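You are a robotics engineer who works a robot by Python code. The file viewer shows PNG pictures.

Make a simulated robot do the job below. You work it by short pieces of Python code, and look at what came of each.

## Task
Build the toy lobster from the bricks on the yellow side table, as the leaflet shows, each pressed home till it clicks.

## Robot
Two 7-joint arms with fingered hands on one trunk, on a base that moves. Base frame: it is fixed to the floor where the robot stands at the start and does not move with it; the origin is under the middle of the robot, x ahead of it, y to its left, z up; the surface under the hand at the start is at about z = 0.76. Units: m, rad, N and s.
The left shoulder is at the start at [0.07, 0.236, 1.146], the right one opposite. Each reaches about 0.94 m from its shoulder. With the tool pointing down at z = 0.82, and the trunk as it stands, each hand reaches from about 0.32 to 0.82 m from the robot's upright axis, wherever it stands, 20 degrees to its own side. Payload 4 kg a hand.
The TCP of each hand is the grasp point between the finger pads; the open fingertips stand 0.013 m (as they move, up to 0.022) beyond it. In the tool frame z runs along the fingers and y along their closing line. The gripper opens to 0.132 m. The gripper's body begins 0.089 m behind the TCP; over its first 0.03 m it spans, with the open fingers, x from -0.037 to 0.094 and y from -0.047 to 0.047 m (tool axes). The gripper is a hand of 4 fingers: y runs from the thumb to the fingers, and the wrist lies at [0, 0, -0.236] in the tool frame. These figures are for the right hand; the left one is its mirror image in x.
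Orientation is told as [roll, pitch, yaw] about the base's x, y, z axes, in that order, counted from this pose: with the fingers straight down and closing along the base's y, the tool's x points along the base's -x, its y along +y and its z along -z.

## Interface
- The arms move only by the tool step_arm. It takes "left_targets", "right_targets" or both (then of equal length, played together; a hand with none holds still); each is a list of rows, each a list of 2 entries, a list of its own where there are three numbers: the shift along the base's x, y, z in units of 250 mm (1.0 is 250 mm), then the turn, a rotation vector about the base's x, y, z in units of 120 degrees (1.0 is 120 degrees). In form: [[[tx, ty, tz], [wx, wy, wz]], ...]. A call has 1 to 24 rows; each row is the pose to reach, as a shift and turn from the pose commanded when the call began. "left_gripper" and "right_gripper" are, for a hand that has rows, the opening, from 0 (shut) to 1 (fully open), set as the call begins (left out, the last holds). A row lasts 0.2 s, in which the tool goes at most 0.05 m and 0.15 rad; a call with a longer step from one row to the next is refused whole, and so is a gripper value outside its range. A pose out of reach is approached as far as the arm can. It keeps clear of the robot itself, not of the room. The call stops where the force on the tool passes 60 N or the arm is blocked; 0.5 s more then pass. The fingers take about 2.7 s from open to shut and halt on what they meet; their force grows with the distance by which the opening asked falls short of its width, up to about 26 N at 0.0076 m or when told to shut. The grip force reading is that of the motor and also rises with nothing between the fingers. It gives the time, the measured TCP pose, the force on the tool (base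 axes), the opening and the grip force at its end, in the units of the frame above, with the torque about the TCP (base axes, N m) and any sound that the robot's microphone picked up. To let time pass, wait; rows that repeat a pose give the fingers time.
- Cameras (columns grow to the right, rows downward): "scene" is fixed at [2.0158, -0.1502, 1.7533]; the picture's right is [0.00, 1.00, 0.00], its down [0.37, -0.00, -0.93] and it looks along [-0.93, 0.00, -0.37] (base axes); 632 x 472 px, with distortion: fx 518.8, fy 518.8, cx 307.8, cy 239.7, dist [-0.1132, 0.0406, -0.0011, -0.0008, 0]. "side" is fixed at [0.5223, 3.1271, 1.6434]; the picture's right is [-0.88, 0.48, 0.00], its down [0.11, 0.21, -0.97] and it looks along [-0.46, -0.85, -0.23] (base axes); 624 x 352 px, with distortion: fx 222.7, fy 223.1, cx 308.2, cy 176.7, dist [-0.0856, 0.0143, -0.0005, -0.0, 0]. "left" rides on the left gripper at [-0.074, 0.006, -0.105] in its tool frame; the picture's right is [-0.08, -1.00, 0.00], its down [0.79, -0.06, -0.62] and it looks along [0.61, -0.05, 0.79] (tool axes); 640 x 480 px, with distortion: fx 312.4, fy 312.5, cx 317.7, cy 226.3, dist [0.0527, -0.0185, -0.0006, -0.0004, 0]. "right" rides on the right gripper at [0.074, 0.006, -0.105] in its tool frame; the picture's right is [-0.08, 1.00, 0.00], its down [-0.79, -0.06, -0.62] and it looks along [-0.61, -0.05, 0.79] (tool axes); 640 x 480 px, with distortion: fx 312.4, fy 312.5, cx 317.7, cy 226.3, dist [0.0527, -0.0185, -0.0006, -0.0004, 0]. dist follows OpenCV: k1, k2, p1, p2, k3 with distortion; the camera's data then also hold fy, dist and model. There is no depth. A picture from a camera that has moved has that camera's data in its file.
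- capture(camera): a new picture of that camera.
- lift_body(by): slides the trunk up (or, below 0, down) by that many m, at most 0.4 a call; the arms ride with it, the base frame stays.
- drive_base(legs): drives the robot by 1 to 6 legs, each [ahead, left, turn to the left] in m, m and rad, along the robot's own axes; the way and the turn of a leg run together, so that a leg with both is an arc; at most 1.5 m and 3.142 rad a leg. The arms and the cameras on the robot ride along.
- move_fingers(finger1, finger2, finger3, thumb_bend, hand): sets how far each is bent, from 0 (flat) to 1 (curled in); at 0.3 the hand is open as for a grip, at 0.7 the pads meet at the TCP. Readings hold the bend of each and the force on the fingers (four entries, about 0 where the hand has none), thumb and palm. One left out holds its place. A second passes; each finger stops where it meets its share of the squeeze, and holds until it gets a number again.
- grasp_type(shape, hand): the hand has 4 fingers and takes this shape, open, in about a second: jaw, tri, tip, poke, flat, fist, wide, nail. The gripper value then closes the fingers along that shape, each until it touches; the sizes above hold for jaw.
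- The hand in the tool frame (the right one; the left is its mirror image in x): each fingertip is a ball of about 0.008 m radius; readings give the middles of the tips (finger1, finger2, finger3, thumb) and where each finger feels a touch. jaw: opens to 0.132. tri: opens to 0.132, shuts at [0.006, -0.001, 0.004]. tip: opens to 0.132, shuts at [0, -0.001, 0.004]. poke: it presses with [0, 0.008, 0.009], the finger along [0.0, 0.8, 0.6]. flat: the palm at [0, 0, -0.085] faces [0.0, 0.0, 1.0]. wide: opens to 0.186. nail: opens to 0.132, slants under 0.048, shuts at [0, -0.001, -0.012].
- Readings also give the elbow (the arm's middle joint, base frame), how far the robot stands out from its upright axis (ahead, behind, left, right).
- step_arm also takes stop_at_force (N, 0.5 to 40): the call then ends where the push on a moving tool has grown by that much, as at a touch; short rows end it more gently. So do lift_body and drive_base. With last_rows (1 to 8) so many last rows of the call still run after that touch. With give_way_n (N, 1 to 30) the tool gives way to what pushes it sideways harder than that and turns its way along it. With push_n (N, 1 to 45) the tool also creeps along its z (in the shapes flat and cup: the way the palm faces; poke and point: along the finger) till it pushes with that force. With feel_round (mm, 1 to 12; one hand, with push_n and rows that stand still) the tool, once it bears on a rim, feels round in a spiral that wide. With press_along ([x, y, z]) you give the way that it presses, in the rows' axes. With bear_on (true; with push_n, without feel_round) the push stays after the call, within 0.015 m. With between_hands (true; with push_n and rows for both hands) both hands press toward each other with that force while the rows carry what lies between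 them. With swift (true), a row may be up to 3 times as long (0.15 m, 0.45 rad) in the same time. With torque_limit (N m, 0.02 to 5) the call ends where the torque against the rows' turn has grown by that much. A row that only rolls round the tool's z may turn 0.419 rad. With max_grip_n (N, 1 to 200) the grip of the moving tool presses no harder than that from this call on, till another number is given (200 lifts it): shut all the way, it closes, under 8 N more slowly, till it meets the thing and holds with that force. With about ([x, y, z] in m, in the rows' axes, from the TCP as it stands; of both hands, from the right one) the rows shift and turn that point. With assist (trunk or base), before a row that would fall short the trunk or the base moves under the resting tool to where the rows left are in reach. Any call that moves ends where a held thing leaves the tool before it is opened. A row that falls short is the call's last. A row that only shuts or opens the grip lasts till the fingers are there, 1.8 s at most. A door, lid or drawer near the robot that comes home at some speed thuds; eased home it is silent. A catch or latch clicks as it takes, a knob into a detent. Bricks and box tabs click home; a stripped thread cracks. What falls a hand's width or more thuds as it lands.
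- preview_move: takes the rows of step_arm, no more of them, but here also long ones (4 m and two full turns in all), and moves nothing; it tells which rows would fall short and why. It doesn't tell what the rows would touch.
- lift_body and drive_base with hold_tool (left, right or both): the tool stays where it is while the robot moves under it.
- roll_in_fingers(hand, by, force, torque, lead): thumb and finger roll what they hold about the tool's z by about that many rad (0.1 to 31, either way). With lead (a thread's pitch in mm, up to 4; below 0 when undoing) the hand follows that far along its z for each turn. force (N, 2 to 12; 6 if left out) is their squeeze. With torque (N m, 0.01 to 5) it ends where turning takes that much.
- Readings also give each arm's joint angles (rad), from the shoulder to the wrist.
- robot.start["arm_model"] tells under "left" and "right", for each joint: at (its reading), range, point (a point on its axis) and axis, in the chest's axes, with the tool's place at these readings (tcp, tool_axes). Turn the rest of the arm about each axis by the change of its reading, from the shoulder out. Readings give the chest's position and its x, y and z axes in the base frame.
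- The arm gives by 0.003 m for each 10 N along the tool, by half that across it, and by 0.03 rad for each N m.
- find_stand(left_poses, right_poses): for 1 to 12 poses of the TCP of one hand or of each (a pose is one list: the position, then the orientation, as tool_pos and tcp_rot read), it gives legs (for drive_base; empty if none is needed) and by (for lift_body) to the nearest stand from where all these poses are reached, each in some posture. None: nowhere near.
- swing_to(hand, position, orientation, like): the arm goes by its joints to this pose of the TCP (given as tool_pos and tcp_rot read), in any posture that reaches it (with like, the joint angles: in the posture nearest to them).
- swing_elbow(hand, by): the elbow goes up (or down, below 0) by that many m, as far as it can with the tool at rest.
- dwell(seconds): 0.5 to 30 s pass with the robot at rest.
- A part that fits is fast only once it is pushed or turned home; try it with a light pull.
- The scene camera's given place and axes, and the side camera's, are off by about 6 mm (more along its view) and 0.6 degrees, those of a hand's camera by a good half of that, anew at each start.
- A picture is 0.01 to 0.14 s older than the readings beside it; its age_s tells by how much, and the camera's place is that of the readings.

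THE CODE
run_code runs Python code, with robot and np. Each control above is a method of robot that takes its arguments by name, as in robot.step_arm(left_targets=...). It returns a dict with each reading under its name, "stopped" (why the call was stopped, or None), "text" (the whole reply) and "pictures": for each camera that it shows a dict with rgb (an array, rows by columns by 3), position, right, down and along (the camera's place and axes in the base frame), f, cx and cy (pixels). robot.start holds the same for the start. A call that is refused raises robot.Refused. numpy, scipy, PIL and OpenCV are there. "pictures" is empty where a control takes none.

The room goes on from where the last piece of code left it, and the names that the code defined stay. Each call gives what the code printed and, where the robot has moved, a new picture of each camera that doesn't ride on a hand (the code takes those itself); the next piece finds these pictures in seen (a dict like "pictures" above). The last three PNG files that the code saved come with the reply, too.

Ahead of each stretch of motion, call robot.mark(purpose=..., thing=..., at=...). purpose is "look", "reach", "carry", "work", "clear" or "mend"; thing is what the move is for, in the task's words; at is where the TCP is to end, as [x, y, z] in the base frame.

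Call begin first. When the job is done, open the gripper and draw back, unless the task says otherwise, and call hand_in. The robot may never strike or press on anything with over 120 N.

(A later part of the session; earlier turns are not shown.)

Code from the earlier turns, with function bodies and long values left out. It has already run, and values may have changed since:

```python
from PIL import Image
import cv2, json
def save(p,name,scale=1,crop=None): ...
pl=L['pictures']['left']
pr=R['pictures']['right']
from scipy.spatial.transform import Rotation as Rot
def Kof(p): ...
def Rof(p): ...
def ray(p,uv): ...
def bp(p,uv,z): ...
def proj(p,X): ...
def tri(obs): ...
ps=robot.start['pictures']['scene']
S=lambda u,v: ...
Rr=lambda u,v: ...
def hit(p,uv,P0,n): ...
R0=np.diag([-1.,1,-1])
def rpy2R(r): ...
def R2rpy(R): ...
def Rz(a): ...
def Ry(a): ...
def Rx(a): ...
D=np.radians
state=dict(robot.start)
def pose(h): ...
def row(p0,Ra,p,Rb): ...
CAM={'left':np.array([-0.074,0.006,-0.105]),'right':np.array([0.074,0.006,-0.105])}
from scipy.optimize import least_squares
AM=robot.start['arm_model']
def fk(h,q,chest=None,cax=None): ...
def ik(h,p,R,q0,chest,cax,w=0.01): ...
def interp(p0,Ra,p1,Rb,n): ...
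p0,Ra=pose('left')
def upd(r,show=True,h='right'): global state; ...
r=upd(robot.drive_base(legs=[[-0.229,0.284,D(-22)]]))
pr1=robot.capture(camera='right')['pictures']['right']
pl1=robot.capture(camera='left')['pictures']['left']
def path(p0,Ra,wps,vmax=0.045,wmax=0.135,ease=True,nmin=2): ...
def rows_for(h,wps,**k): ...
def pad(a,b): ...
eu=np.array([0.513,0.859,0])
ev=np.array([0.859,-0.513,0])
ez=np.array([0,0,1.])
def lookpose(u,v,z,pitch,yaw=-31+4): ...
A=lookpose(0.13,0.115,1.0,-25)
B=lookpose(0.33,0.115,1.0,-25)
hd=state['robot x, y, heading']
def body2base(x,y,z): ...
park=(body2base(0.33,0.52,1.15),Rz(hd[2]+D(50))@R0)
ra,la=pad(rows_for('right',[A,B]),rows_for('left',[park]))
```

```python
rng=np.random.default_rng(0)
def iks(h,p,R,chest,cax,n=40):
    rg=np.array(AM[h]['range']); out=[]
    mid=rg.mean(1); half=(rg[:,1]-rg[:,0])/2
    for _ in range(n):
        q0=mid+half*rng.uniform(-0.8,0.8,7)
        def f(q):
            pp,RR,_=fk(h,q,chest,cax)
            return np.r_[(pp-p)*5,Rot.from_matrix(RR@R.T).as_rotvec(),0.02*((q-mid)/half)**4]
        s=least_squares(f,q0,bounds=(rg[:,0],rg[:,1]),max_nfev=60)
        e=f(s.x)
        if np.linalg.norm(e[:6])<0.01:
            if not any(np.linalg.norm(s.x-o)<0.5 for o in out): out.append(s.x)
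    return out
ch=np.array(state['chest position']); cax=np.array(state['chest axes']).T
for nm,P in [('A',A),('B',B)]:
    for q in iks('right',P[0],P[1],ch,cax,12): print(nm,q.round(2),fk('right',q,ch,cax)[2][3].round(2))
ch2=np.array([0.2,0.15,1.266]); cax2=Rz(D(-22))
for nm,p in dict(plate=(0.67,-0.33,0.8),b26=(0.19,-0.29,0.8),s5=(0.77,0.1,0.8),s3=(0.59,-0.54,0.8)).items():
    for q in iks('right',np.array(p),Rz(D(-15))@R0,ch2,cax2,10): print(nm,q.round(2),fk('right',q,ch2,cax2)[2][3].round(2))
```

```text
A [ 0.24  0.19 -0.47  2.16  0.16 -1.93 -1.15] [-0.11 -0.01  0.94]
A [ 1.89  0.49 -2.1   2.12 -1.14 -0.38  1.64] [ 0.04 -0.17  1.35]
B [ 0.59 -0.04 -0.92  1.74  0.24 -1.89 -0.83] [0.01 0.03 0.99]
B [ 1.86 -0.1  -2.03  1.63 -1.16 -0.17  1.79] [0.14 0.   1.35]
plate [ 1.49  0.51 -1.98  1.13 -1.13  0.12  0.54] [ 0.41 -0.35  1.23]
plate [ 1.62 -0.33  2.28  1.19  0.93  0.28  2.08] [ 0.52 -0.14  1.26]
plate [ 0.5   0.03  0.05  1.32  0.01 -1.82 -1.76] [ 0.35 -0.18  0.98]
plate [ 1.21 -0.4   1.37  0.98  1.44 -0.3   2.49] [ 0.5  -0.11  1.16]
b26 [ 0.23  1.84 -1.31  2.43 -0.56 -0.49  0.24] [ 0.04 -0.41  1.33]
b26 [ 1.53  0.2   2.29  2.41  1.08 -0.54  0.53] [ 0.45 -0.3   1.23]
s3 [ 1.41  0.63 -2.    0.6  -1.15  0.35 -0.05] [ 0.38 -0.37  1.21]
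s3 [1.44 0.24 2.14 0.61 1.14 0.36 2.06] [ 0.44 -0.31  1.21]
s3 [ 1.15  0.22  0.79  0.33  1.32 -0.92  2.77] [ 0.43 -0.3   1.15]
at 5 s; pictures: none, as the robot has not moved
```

```python
for b,yw in [((0.45,0.48,1.15),30),((0.42,0.48,1.12),40),((0.48,0.46,1.17),0),((0.45,0.5,1.1),0),((0.4,0.5,1.1),-20)]:
    pk=(body2base(*b),Rz(hd[2]+D(yw))@R0)
    print(b,yw,robot.preview_move(left_targets=rows_for('left',[pk]))['text'].split('\n')[0])
qa=np.array(state['right_joint angles'])
for tgt in [A,lookpose(0.1,0.08,1.12,-18)]:
    qb,e1,e2=ik('right',tgt[0],tgt[1],np.array([1.89,0.49,-2.1,2.12,-1.14,-0.38,1.64]),ch,cax); print(qb,e1,e2)
    for s in np.linspace(0,1,7):
        pp,RR,pts=fk('right',qa+(qb-qa)*s,ch,cax); print(pp.round(3),np.degrees(R2rpy(RR)).round(0),pts[3].round(2))
```

```text
(0.45, 0.48, 1.15) 30 left hand would fall short: row 9, 10, 11 (row 9: joint 3, 5 at its end (1 is at the shoulder); short by 0.033 m and 0.035 rad; another posture of the arm reaches the last pose; with assist the robot looks for a place from which the rows are in reach)
(0.42, 0.48, 1.12) 40 left hand would fall short: row 9, 10, 11 (row 9: joint 3, 5 at its end (1 is at the shoulder); short by 0.04 m and 0.07 rad; another posture of the arm reaches the last pose; with assist the robot looks for a place from which the rows are in reach)
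(0.48, 0.46, 1.17) 0 left hand would fall short: row 9, 10, 11 (row 9: joint 3, 5 at its end (1 is at the shoulder); short by 0.004 m and 0.0 rad; another posture of the arm reaches the last pose; with assist the robot looks for a place from which the rows are in reach)
(0.45, 0.5, 1.1) 0 left hand would fall short: row 10, 11, 12 (row 10: joint 3, 5 at its end (1 is at the shoulder); short by 0.032 m and 0.0 rad; another posture of the arm reaches the last pose; with assist the robot looks for a place from which the rows are in reach)
(0.4, 0.5, 1.1) -20 left hand would fall short: row 9, 10, 11, 12 (row 9: joint 3, 5 at its end (1 is at the shoulder); short by 0.029 m and 0.017 rad; another posture of the arm reaches the last pose; with assist the robot looks for a place from which the rows are in reach)
[ 1.8888  0.4842 -2.0982  2.1153 -1.1404 -0.3806  1.6445] 1.4528397291671967e-07 1.45388875822533e-06
[ 0.113 -0.199  1.17 ] [  0.  -0. -23.] [-0.18 -0.16  1.52]
[ 0.043 -0.283  1.124] [ 10.  -5. -48.] [-0.3  -0.2   1.45]
[ 0.045 -0.267  1.025] [ 21.   0. -61.] [-0.33 -0.24  1.33]
[ 0.117 -0.173  0.949] [ 27.   6. -60.] [-0.27 -0.26  1.24]
[ 0.192 -0.055  0.922] [ 26.   5. -51.] [-0.16 -0.26  1.21]
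[0.232 0.019 0.918] [ 17.  -6. -40.] [-0.04 -0.24  1.25]
[ 0.262 -0.003  0.936] [  0. -25. -27.] [ 0.04 -0.17  1.35]
[ 2.1409  0.63   -1.963   2.2714 -1.2782  0.0087  1.6687] 8.734712865236904e-06 3.089673272082219e-05
[ 0.113 -0.199  1.17 ] [  0.  -0. -23.] [-0.18 -0.16  1.52]
[ 0.042 -0.264  1.146] [ 11.  -5. -47.] [-0.3  -0.2   1.46]
[ 0.045 -0.24   1.076] [ 24.   1. -57.] [-0.34 -0.23  1.35]
[ 0.111 -0.153  1.031] [ 32.   7. -54.] [-0.29 -0.26  1.26]
[ 0.172 -0.047  1.025] [ 31.   6. -44.] [-0.19 -0.27  1.24]
[0.198 0.019 1.028] [ 20.  -3. -35.] [-0.08 -0.25  1.3 ]
[ 0.209 -0.007  1.043] [  0. -18. -27.] [-0.03 -0.19  1.42]
at 5 s; pictures: scene, side
```

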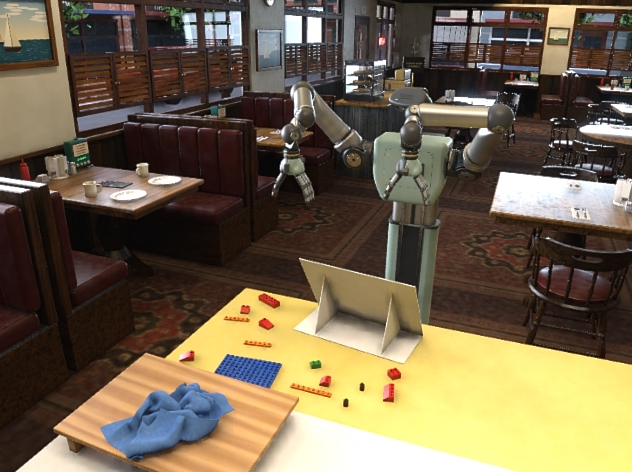

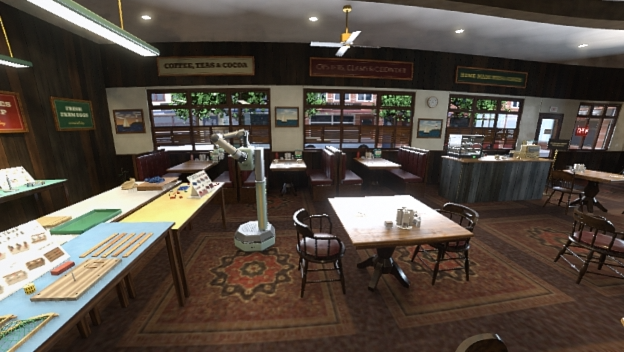

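```python
for b,rl,yw in [((0.42,0.50,1.2),20,0),((0.42,0.50,1.2),-20,0),((0.45,0.46,1.2),0,0),((0.48,0.42,1.2),0,0)]:
    pk=(body2base(*b),Rz(hd[2]+D(yw))@Rx(D(rl))@R0)
    t=robot.preview_move(left_targets=rows_for('left',[pk]))['text'].split('\n')[0]; print(b,rl,t)
    if 'fall short' not in t or 'no row' in t.lower(): break
else: raise SystemExit
robot.mark(purpose='clear',thing='left hand out of the way of the leaflet',at=pk[0].tolist())
r=upd(robot.step_arm(left_targets=rows_for('left',[pk])),h='left')
robot.mark(purpose='look',thing='leaflet',at=A[0].tolist())
r=upd(robot.swing_to(hand='right',position=A[0].tolist(),orientation=R2rpy(A[1]).tolist(),like=[1.89,0.49,-2.1,2.12,-1.14,-0.38,1.64]))
print(r['right_joint angles'],r['chest position'])
def cap(c='right'): return robot.capture(camera=c)['pictures'][c]
pA=cap(); Image.fromarray(pA['rgb']).rotate(180).resize((1280,960),Image.LANCZOS).save('r.png')
```

```text
(0.42, 0.5, 1.2) 20 left hand would fall short: row 8, 9, 10, 11 (row 8: joint 3, 5 at its end (1 is at the shoulder); short by 0.031 m and 0.017 rad; another posture of the arm reaches the last pose; with assist the robot looks for a place from which the rows are in reach)
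(0.42, 0.5, 1.2) -20 left hand would fall short: row 8, 9, 10, 11 (row 8: joint 1, 3, 5 at its end (1 is at the shoulder); short by 0.043 m and 0.035 rad; another posture of the arm reaches the last pose; with assist the robot looks for a place from which the rows are in reach)
(0.45, 0.46, 1.2) 0 left hand would fall short: row 8, 9, 10 (row 8: joint 3, 5 at its end (1 is at the shoulder); short by 0.029 m and 0.0 rad; another posture of the arm reaches the last pose; with assist the robot looks for a place from which the rows are in reach)
(0.48, 0.42, 1.2) 0 left hand would fall short: row 9, 10 (row 9: joint 3, 5 at its end (1 is at the shoulder); short by 0.02 m and 0.0 rad; another posture of the arm reaches the last pose; with assist the robot looks for a place from which the rows are in reach)
Traceback (most recent call last):
  File "code10", line 6, in <module>
    else: raise SystemExit
          ^^^^^^^^^^^^^^^^
SystemExit
at 5 s; pictures: scene, side
```

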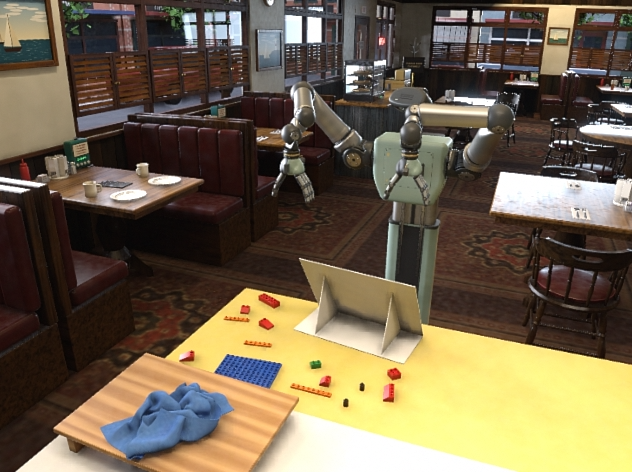

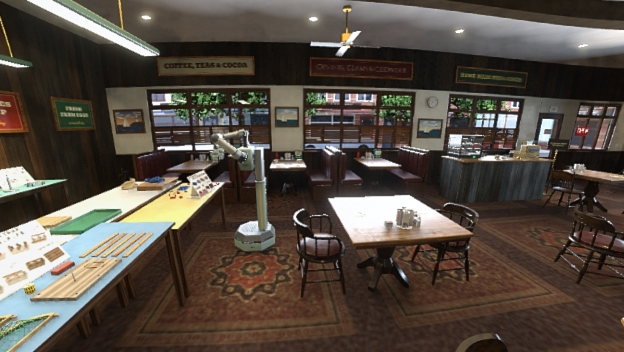

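```python
ql=np.array(state['left_joint angles'])
pk=(body2base(0.30,0.55,1.05),Rz(hd[2]+D(30))@R0)
for q in iks('left',pk[0],pk[1],ch,cax,14):
    print(q.round(2),np.linalg.norm(q-ql))
    if np.linalg.norm(q-ql)<4:
        for s in np.linspace(0,1,6):
            pp,RR,pts=fk('left',ql+(q-ql)*s,ch,cax); print('   ',pp.round(3),np.degrees(R2rpy(RR)).round(0),pts[3].round(2))
print(ik('left',pk[0],pk[1],ql,ch,cax))
```

```text
[ 0.31  2.25 -0.6   2.11 -1.06  0.44 -2.28] 3.080855234425159
    [0.228 0.219 1.198] [  0.  -0. -23.] [0.25 0.51 1.49]
    [0.254 0.234 1.157] [-24.  10. -24.] [0.31 0.61 1.37]
    [0.303 0.304 1.099] [-38.  14. -15.] [0.27 0.72 1.27]
    [0.335 0.432 1.033] [-37.  14.  -0.] [0.17 0.81 1.26]
    [0.333 0.588 1.008] [-23.   8.  10.] [0.09 0.84 1.34]
    [0.326 0.71  1.05 ] [-0.  0.  7.] [0.06 0.79 1.47]
[ 2.28  0.05  1.8   2.11  0.97  0.47 -1.71] 4.263607841780543
(array([ 2.4316,  1.3355, -2.5656,  1.7245, -1.4661,  0.2216, -2.3271]), np.float64(0.13534402978251447), np.float64(0.09589163380606765))
at 5 s; pictures: none, as the robot has not moved
```

```python
robot.mark(purpose='clear',thing='left hand, out of the way of the leaflet',at=pk[0].tolist())
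r=upd(robot.swing_to(hand='left',position=pk[0].tolist(),orientation=R2rpy(pk[1]).tolist(),like=[0.31,2.25,-0.6,2.11,-1.06,0.44,-2.28]),h='left')
robot.mark(purpose='look',thing='leaflet',at=A[0].tolist())
r=upd(robot.swing_to(hand='right',position=A[0].tolist(),orientation=R2rpy(A[1]).tolist(),like=[1.89,0.49,-2.1,2.12,-1.14,-0.38,1.64]))
print(r['right_joint angles'],r['chest position'])
def cap(c='right'): return robot.capture(camera=c)['pictures'][c]
pA=cap(); Image.fromarray(pA['rgb']).rotate(180).resize((1280,960),Image.LANCZOS).save('r.png')
```

```text
t 9.9 stop None pos [0.3283, 0.7087, 1.0487] rot [-0.004, -0.001, 0.117] F [-0.6, 0.8, 0.7] M [-0.01, 0.05, 0.0] w 0.1321 ff 0.0
t 15.7 stop None pos [0.2626, -0.0034, 0.9363] rot [-0.001, -0.434, -0.466] F [0.2, -0.1, 0.1] M [0.03, -0.01, -0.01] w 0.1318 ff 0.0
[1.854, 0.51, -2.042, 2.126, -1.192, -0.394, 1.637] [-0.1629, 0.322, 1.2649]
at 16 s; pictures: scene, side, r.png
```

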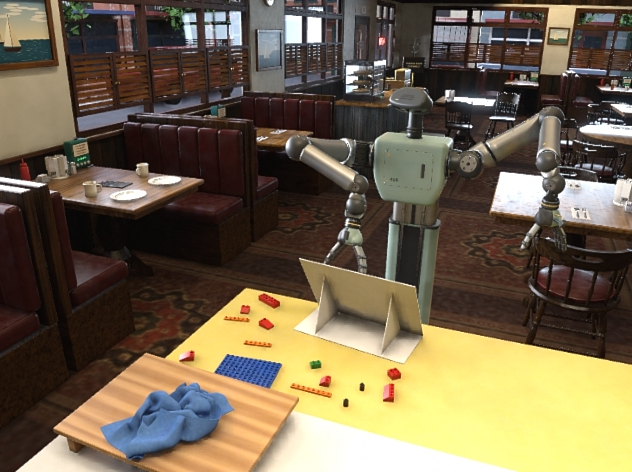

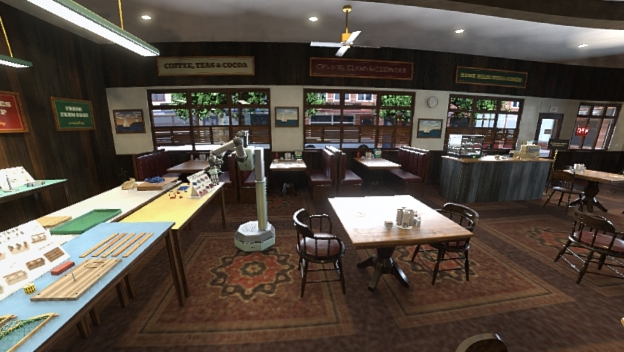

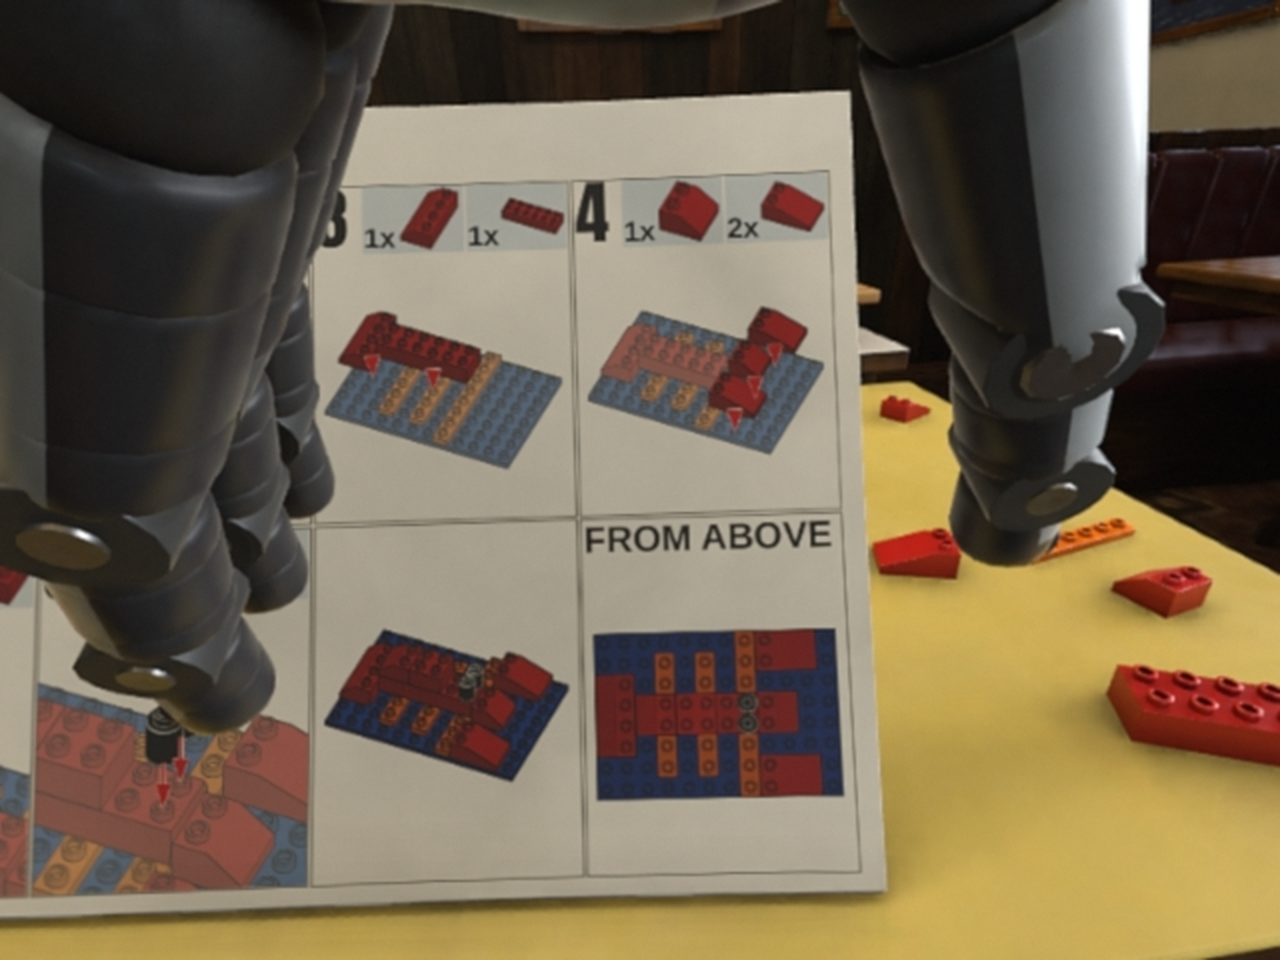

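```python
def capavg(n=4,c='right'):
    ps_=[cap(c) for _ in range(n)]
    p=dict(ps_[-1]); p['rgb']=np.clip(np.mean([q['rgb'].astype(float) for q in ps_],0)+0.5,0,255).astype(np.uint8)
    p['tool']=pose(c if c in('left','right') else 'right')
    return p
pA=capavg(4)
def enh(im,g=1.0):
    a=np.asarray(im).astype(float); b=cv2.GaussianBlur(a,(0,0),1.2); a=a+0.8*(a-b)
    return Image.fromarray(np.clip(255*(np.clip(a,0,255)/200)**0.8,0,255).astype(np.uint8))
im=enh(Image.fromarray(pA['rgb']).rotate(180))
im.crop((155,85,425,245)).resize((1620,960),Image.BICUBIC).save('a.png')
im.crop((155,300,430,410)).resize((1650,660),Image.BICUBIC).save('b.png')
im.crop((290,305,430,405)).resize((1400,1000),Image.BICUBIC).save('c.png')
```

```text
at 16 s; pictures: a.png, b.png, c.png
```

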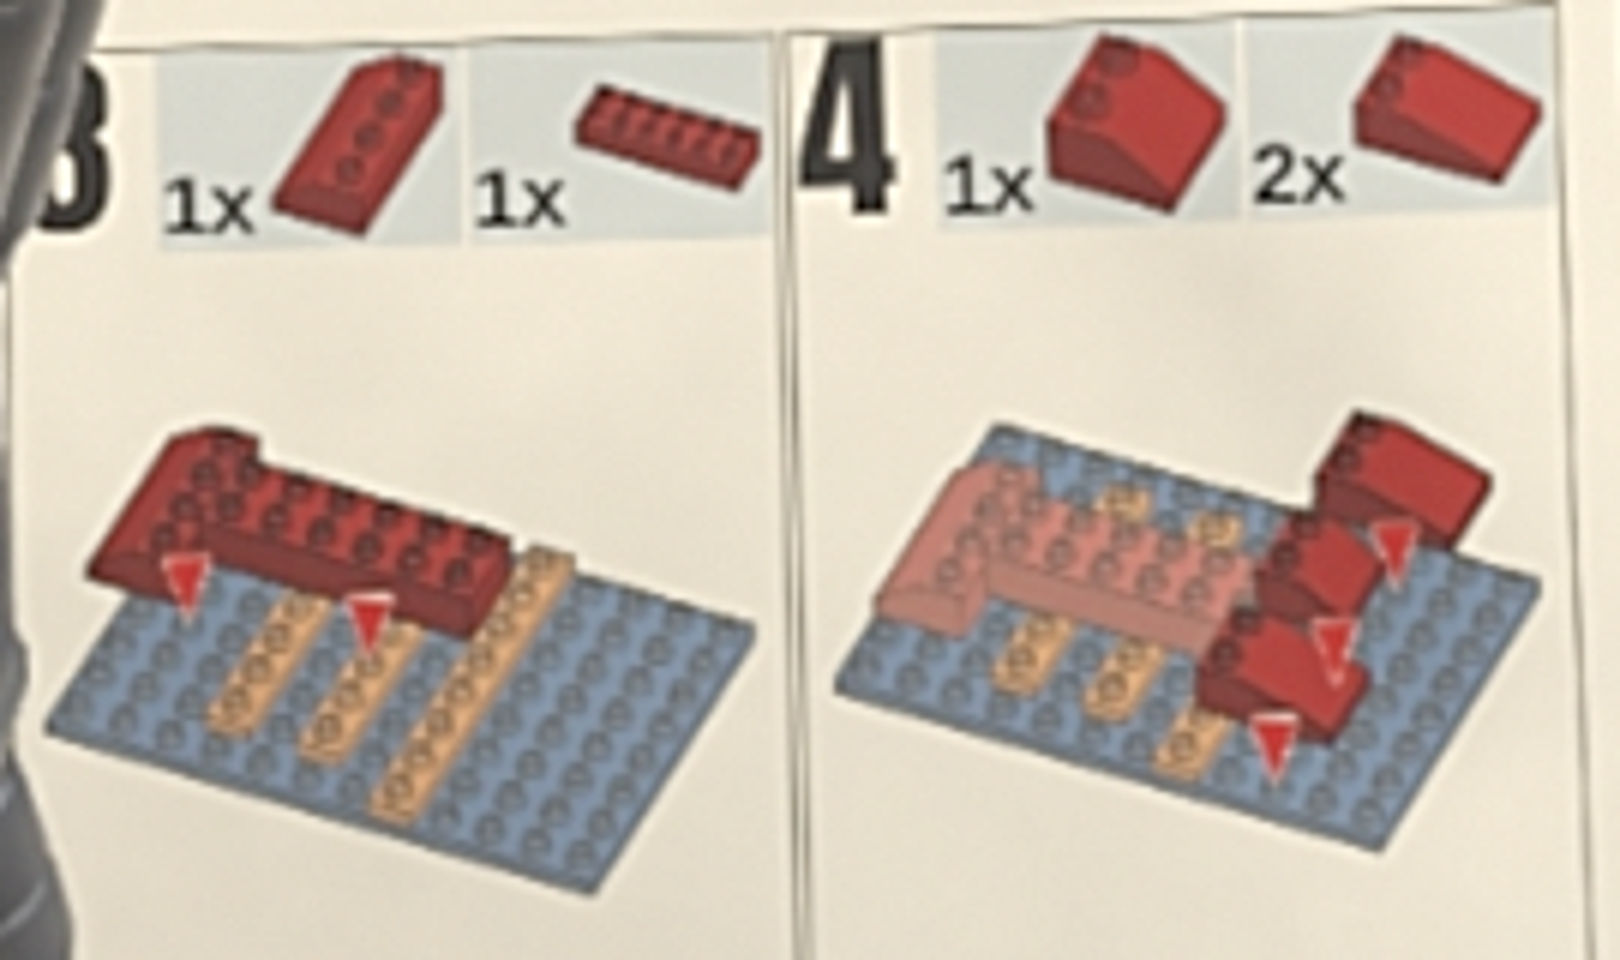

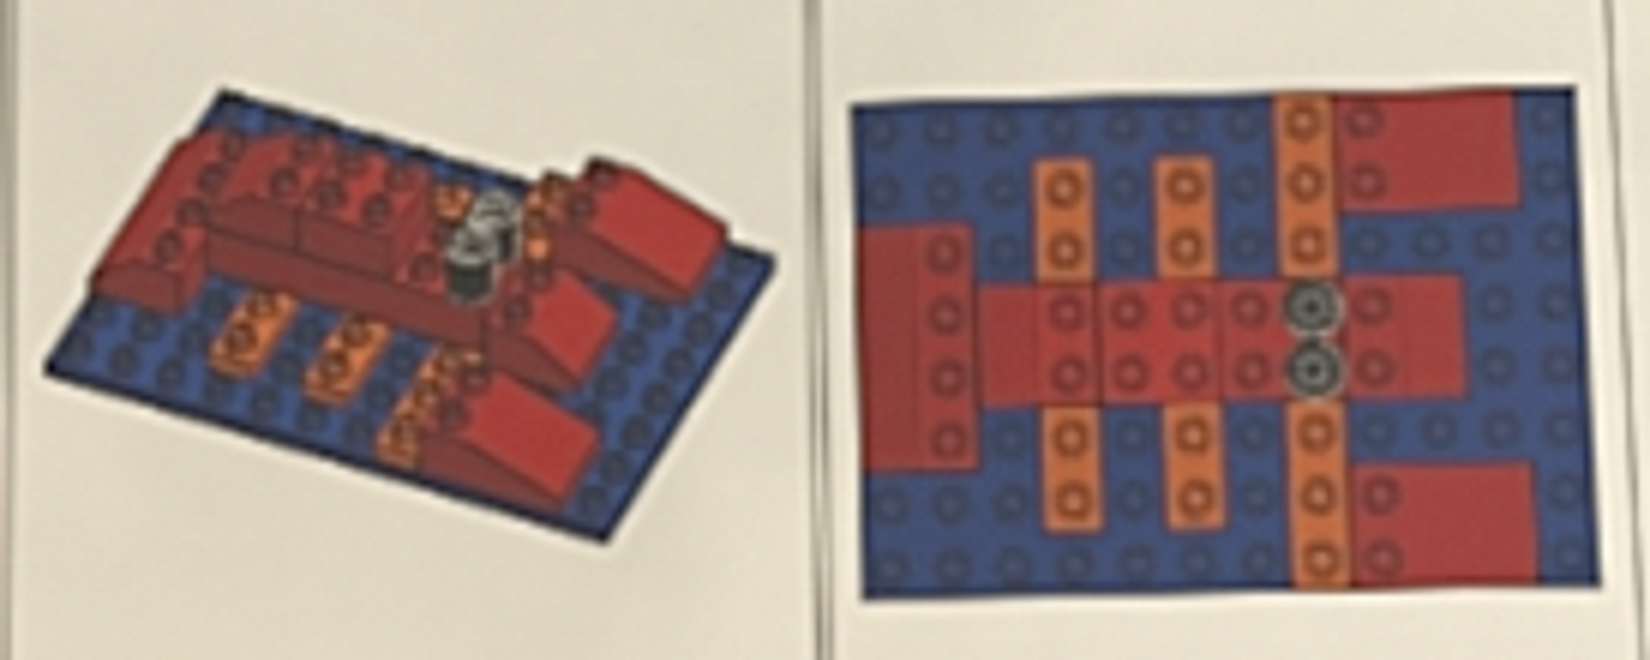

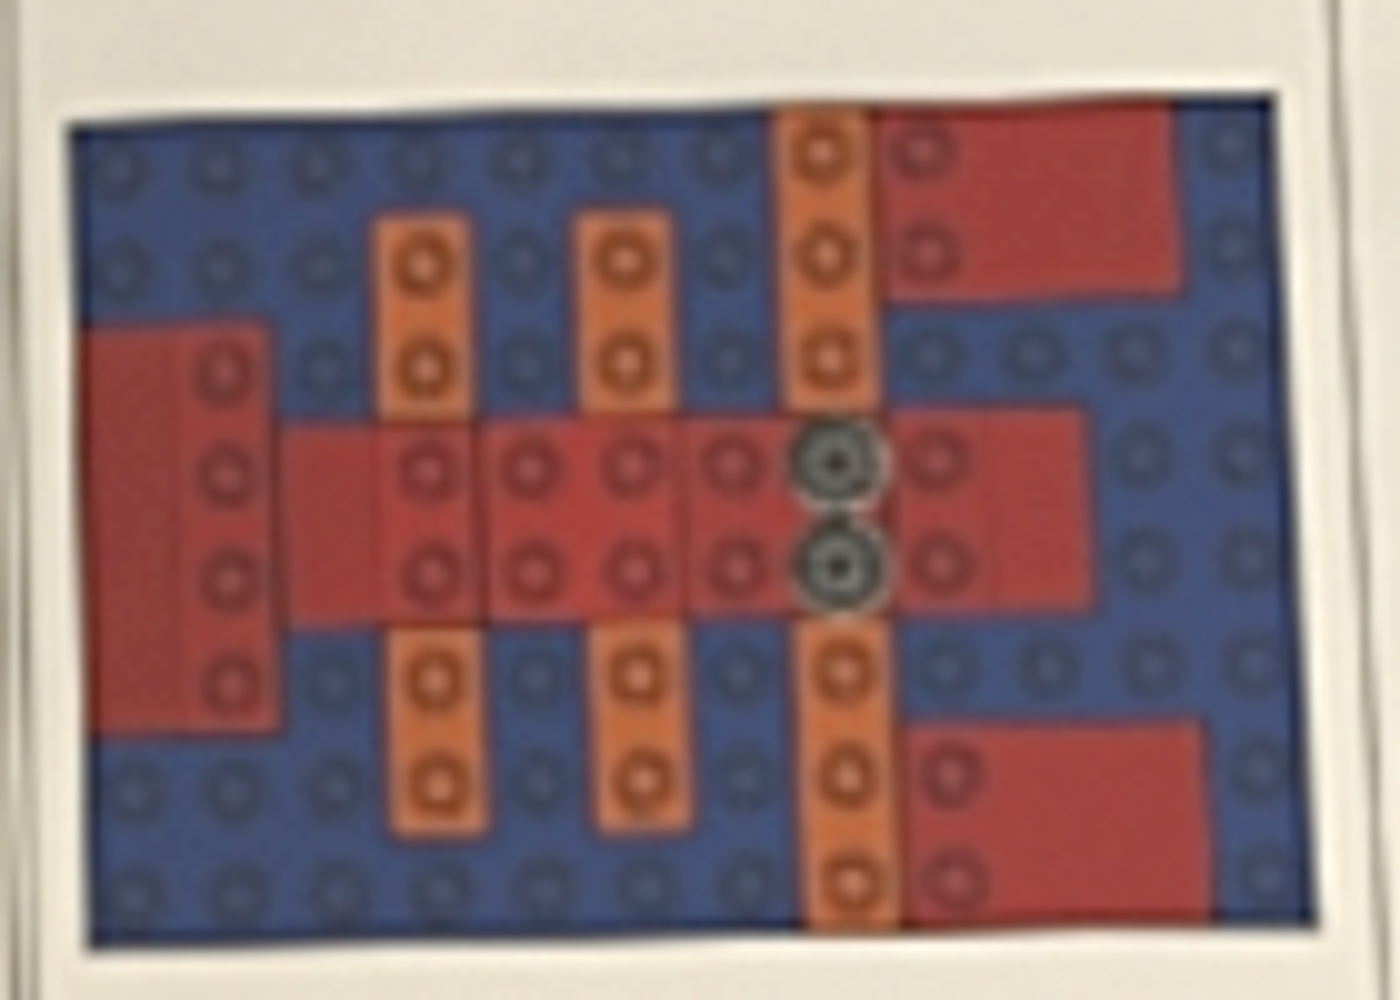

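```python
B=lookpose(0.345,0.115,1.0,-25,yaw=-27)
rows=rows_for('right',[B]); print(robot.preview_move(right_targets=rows)['text'].split('\n')[0])
robot.mark(purpose='look',thing='leaflet',at=B[0].tolist())
r=upd(robot.step_arm(right_targets=rows))
pB=capavg(4)
im=enh(Image.fromarray(pB['rgb']).rotate(180))
im.resize((1280,960),Image.BICUBIC).save('a.png')
im.crop((150,60,460,270)).resize((1550,1050),Image.BICUBIC).save('b.png')
im.crop((150,255,460,465)).resize((1550,1050),Image.BICUBIC).save('c.png')
```

```text
every row is in reach
t 17.4 stop None pos [0.3699, 0.1821, 0.9367] rot [-0.003, -0.439, -0.477] F [-0.1, 1.1, -0.7] M [0.01, 0.0, -0.02] w 0.1318 ff 0.1
at 17 s; pictures: scene, side, a.png, b.png, c.png
```

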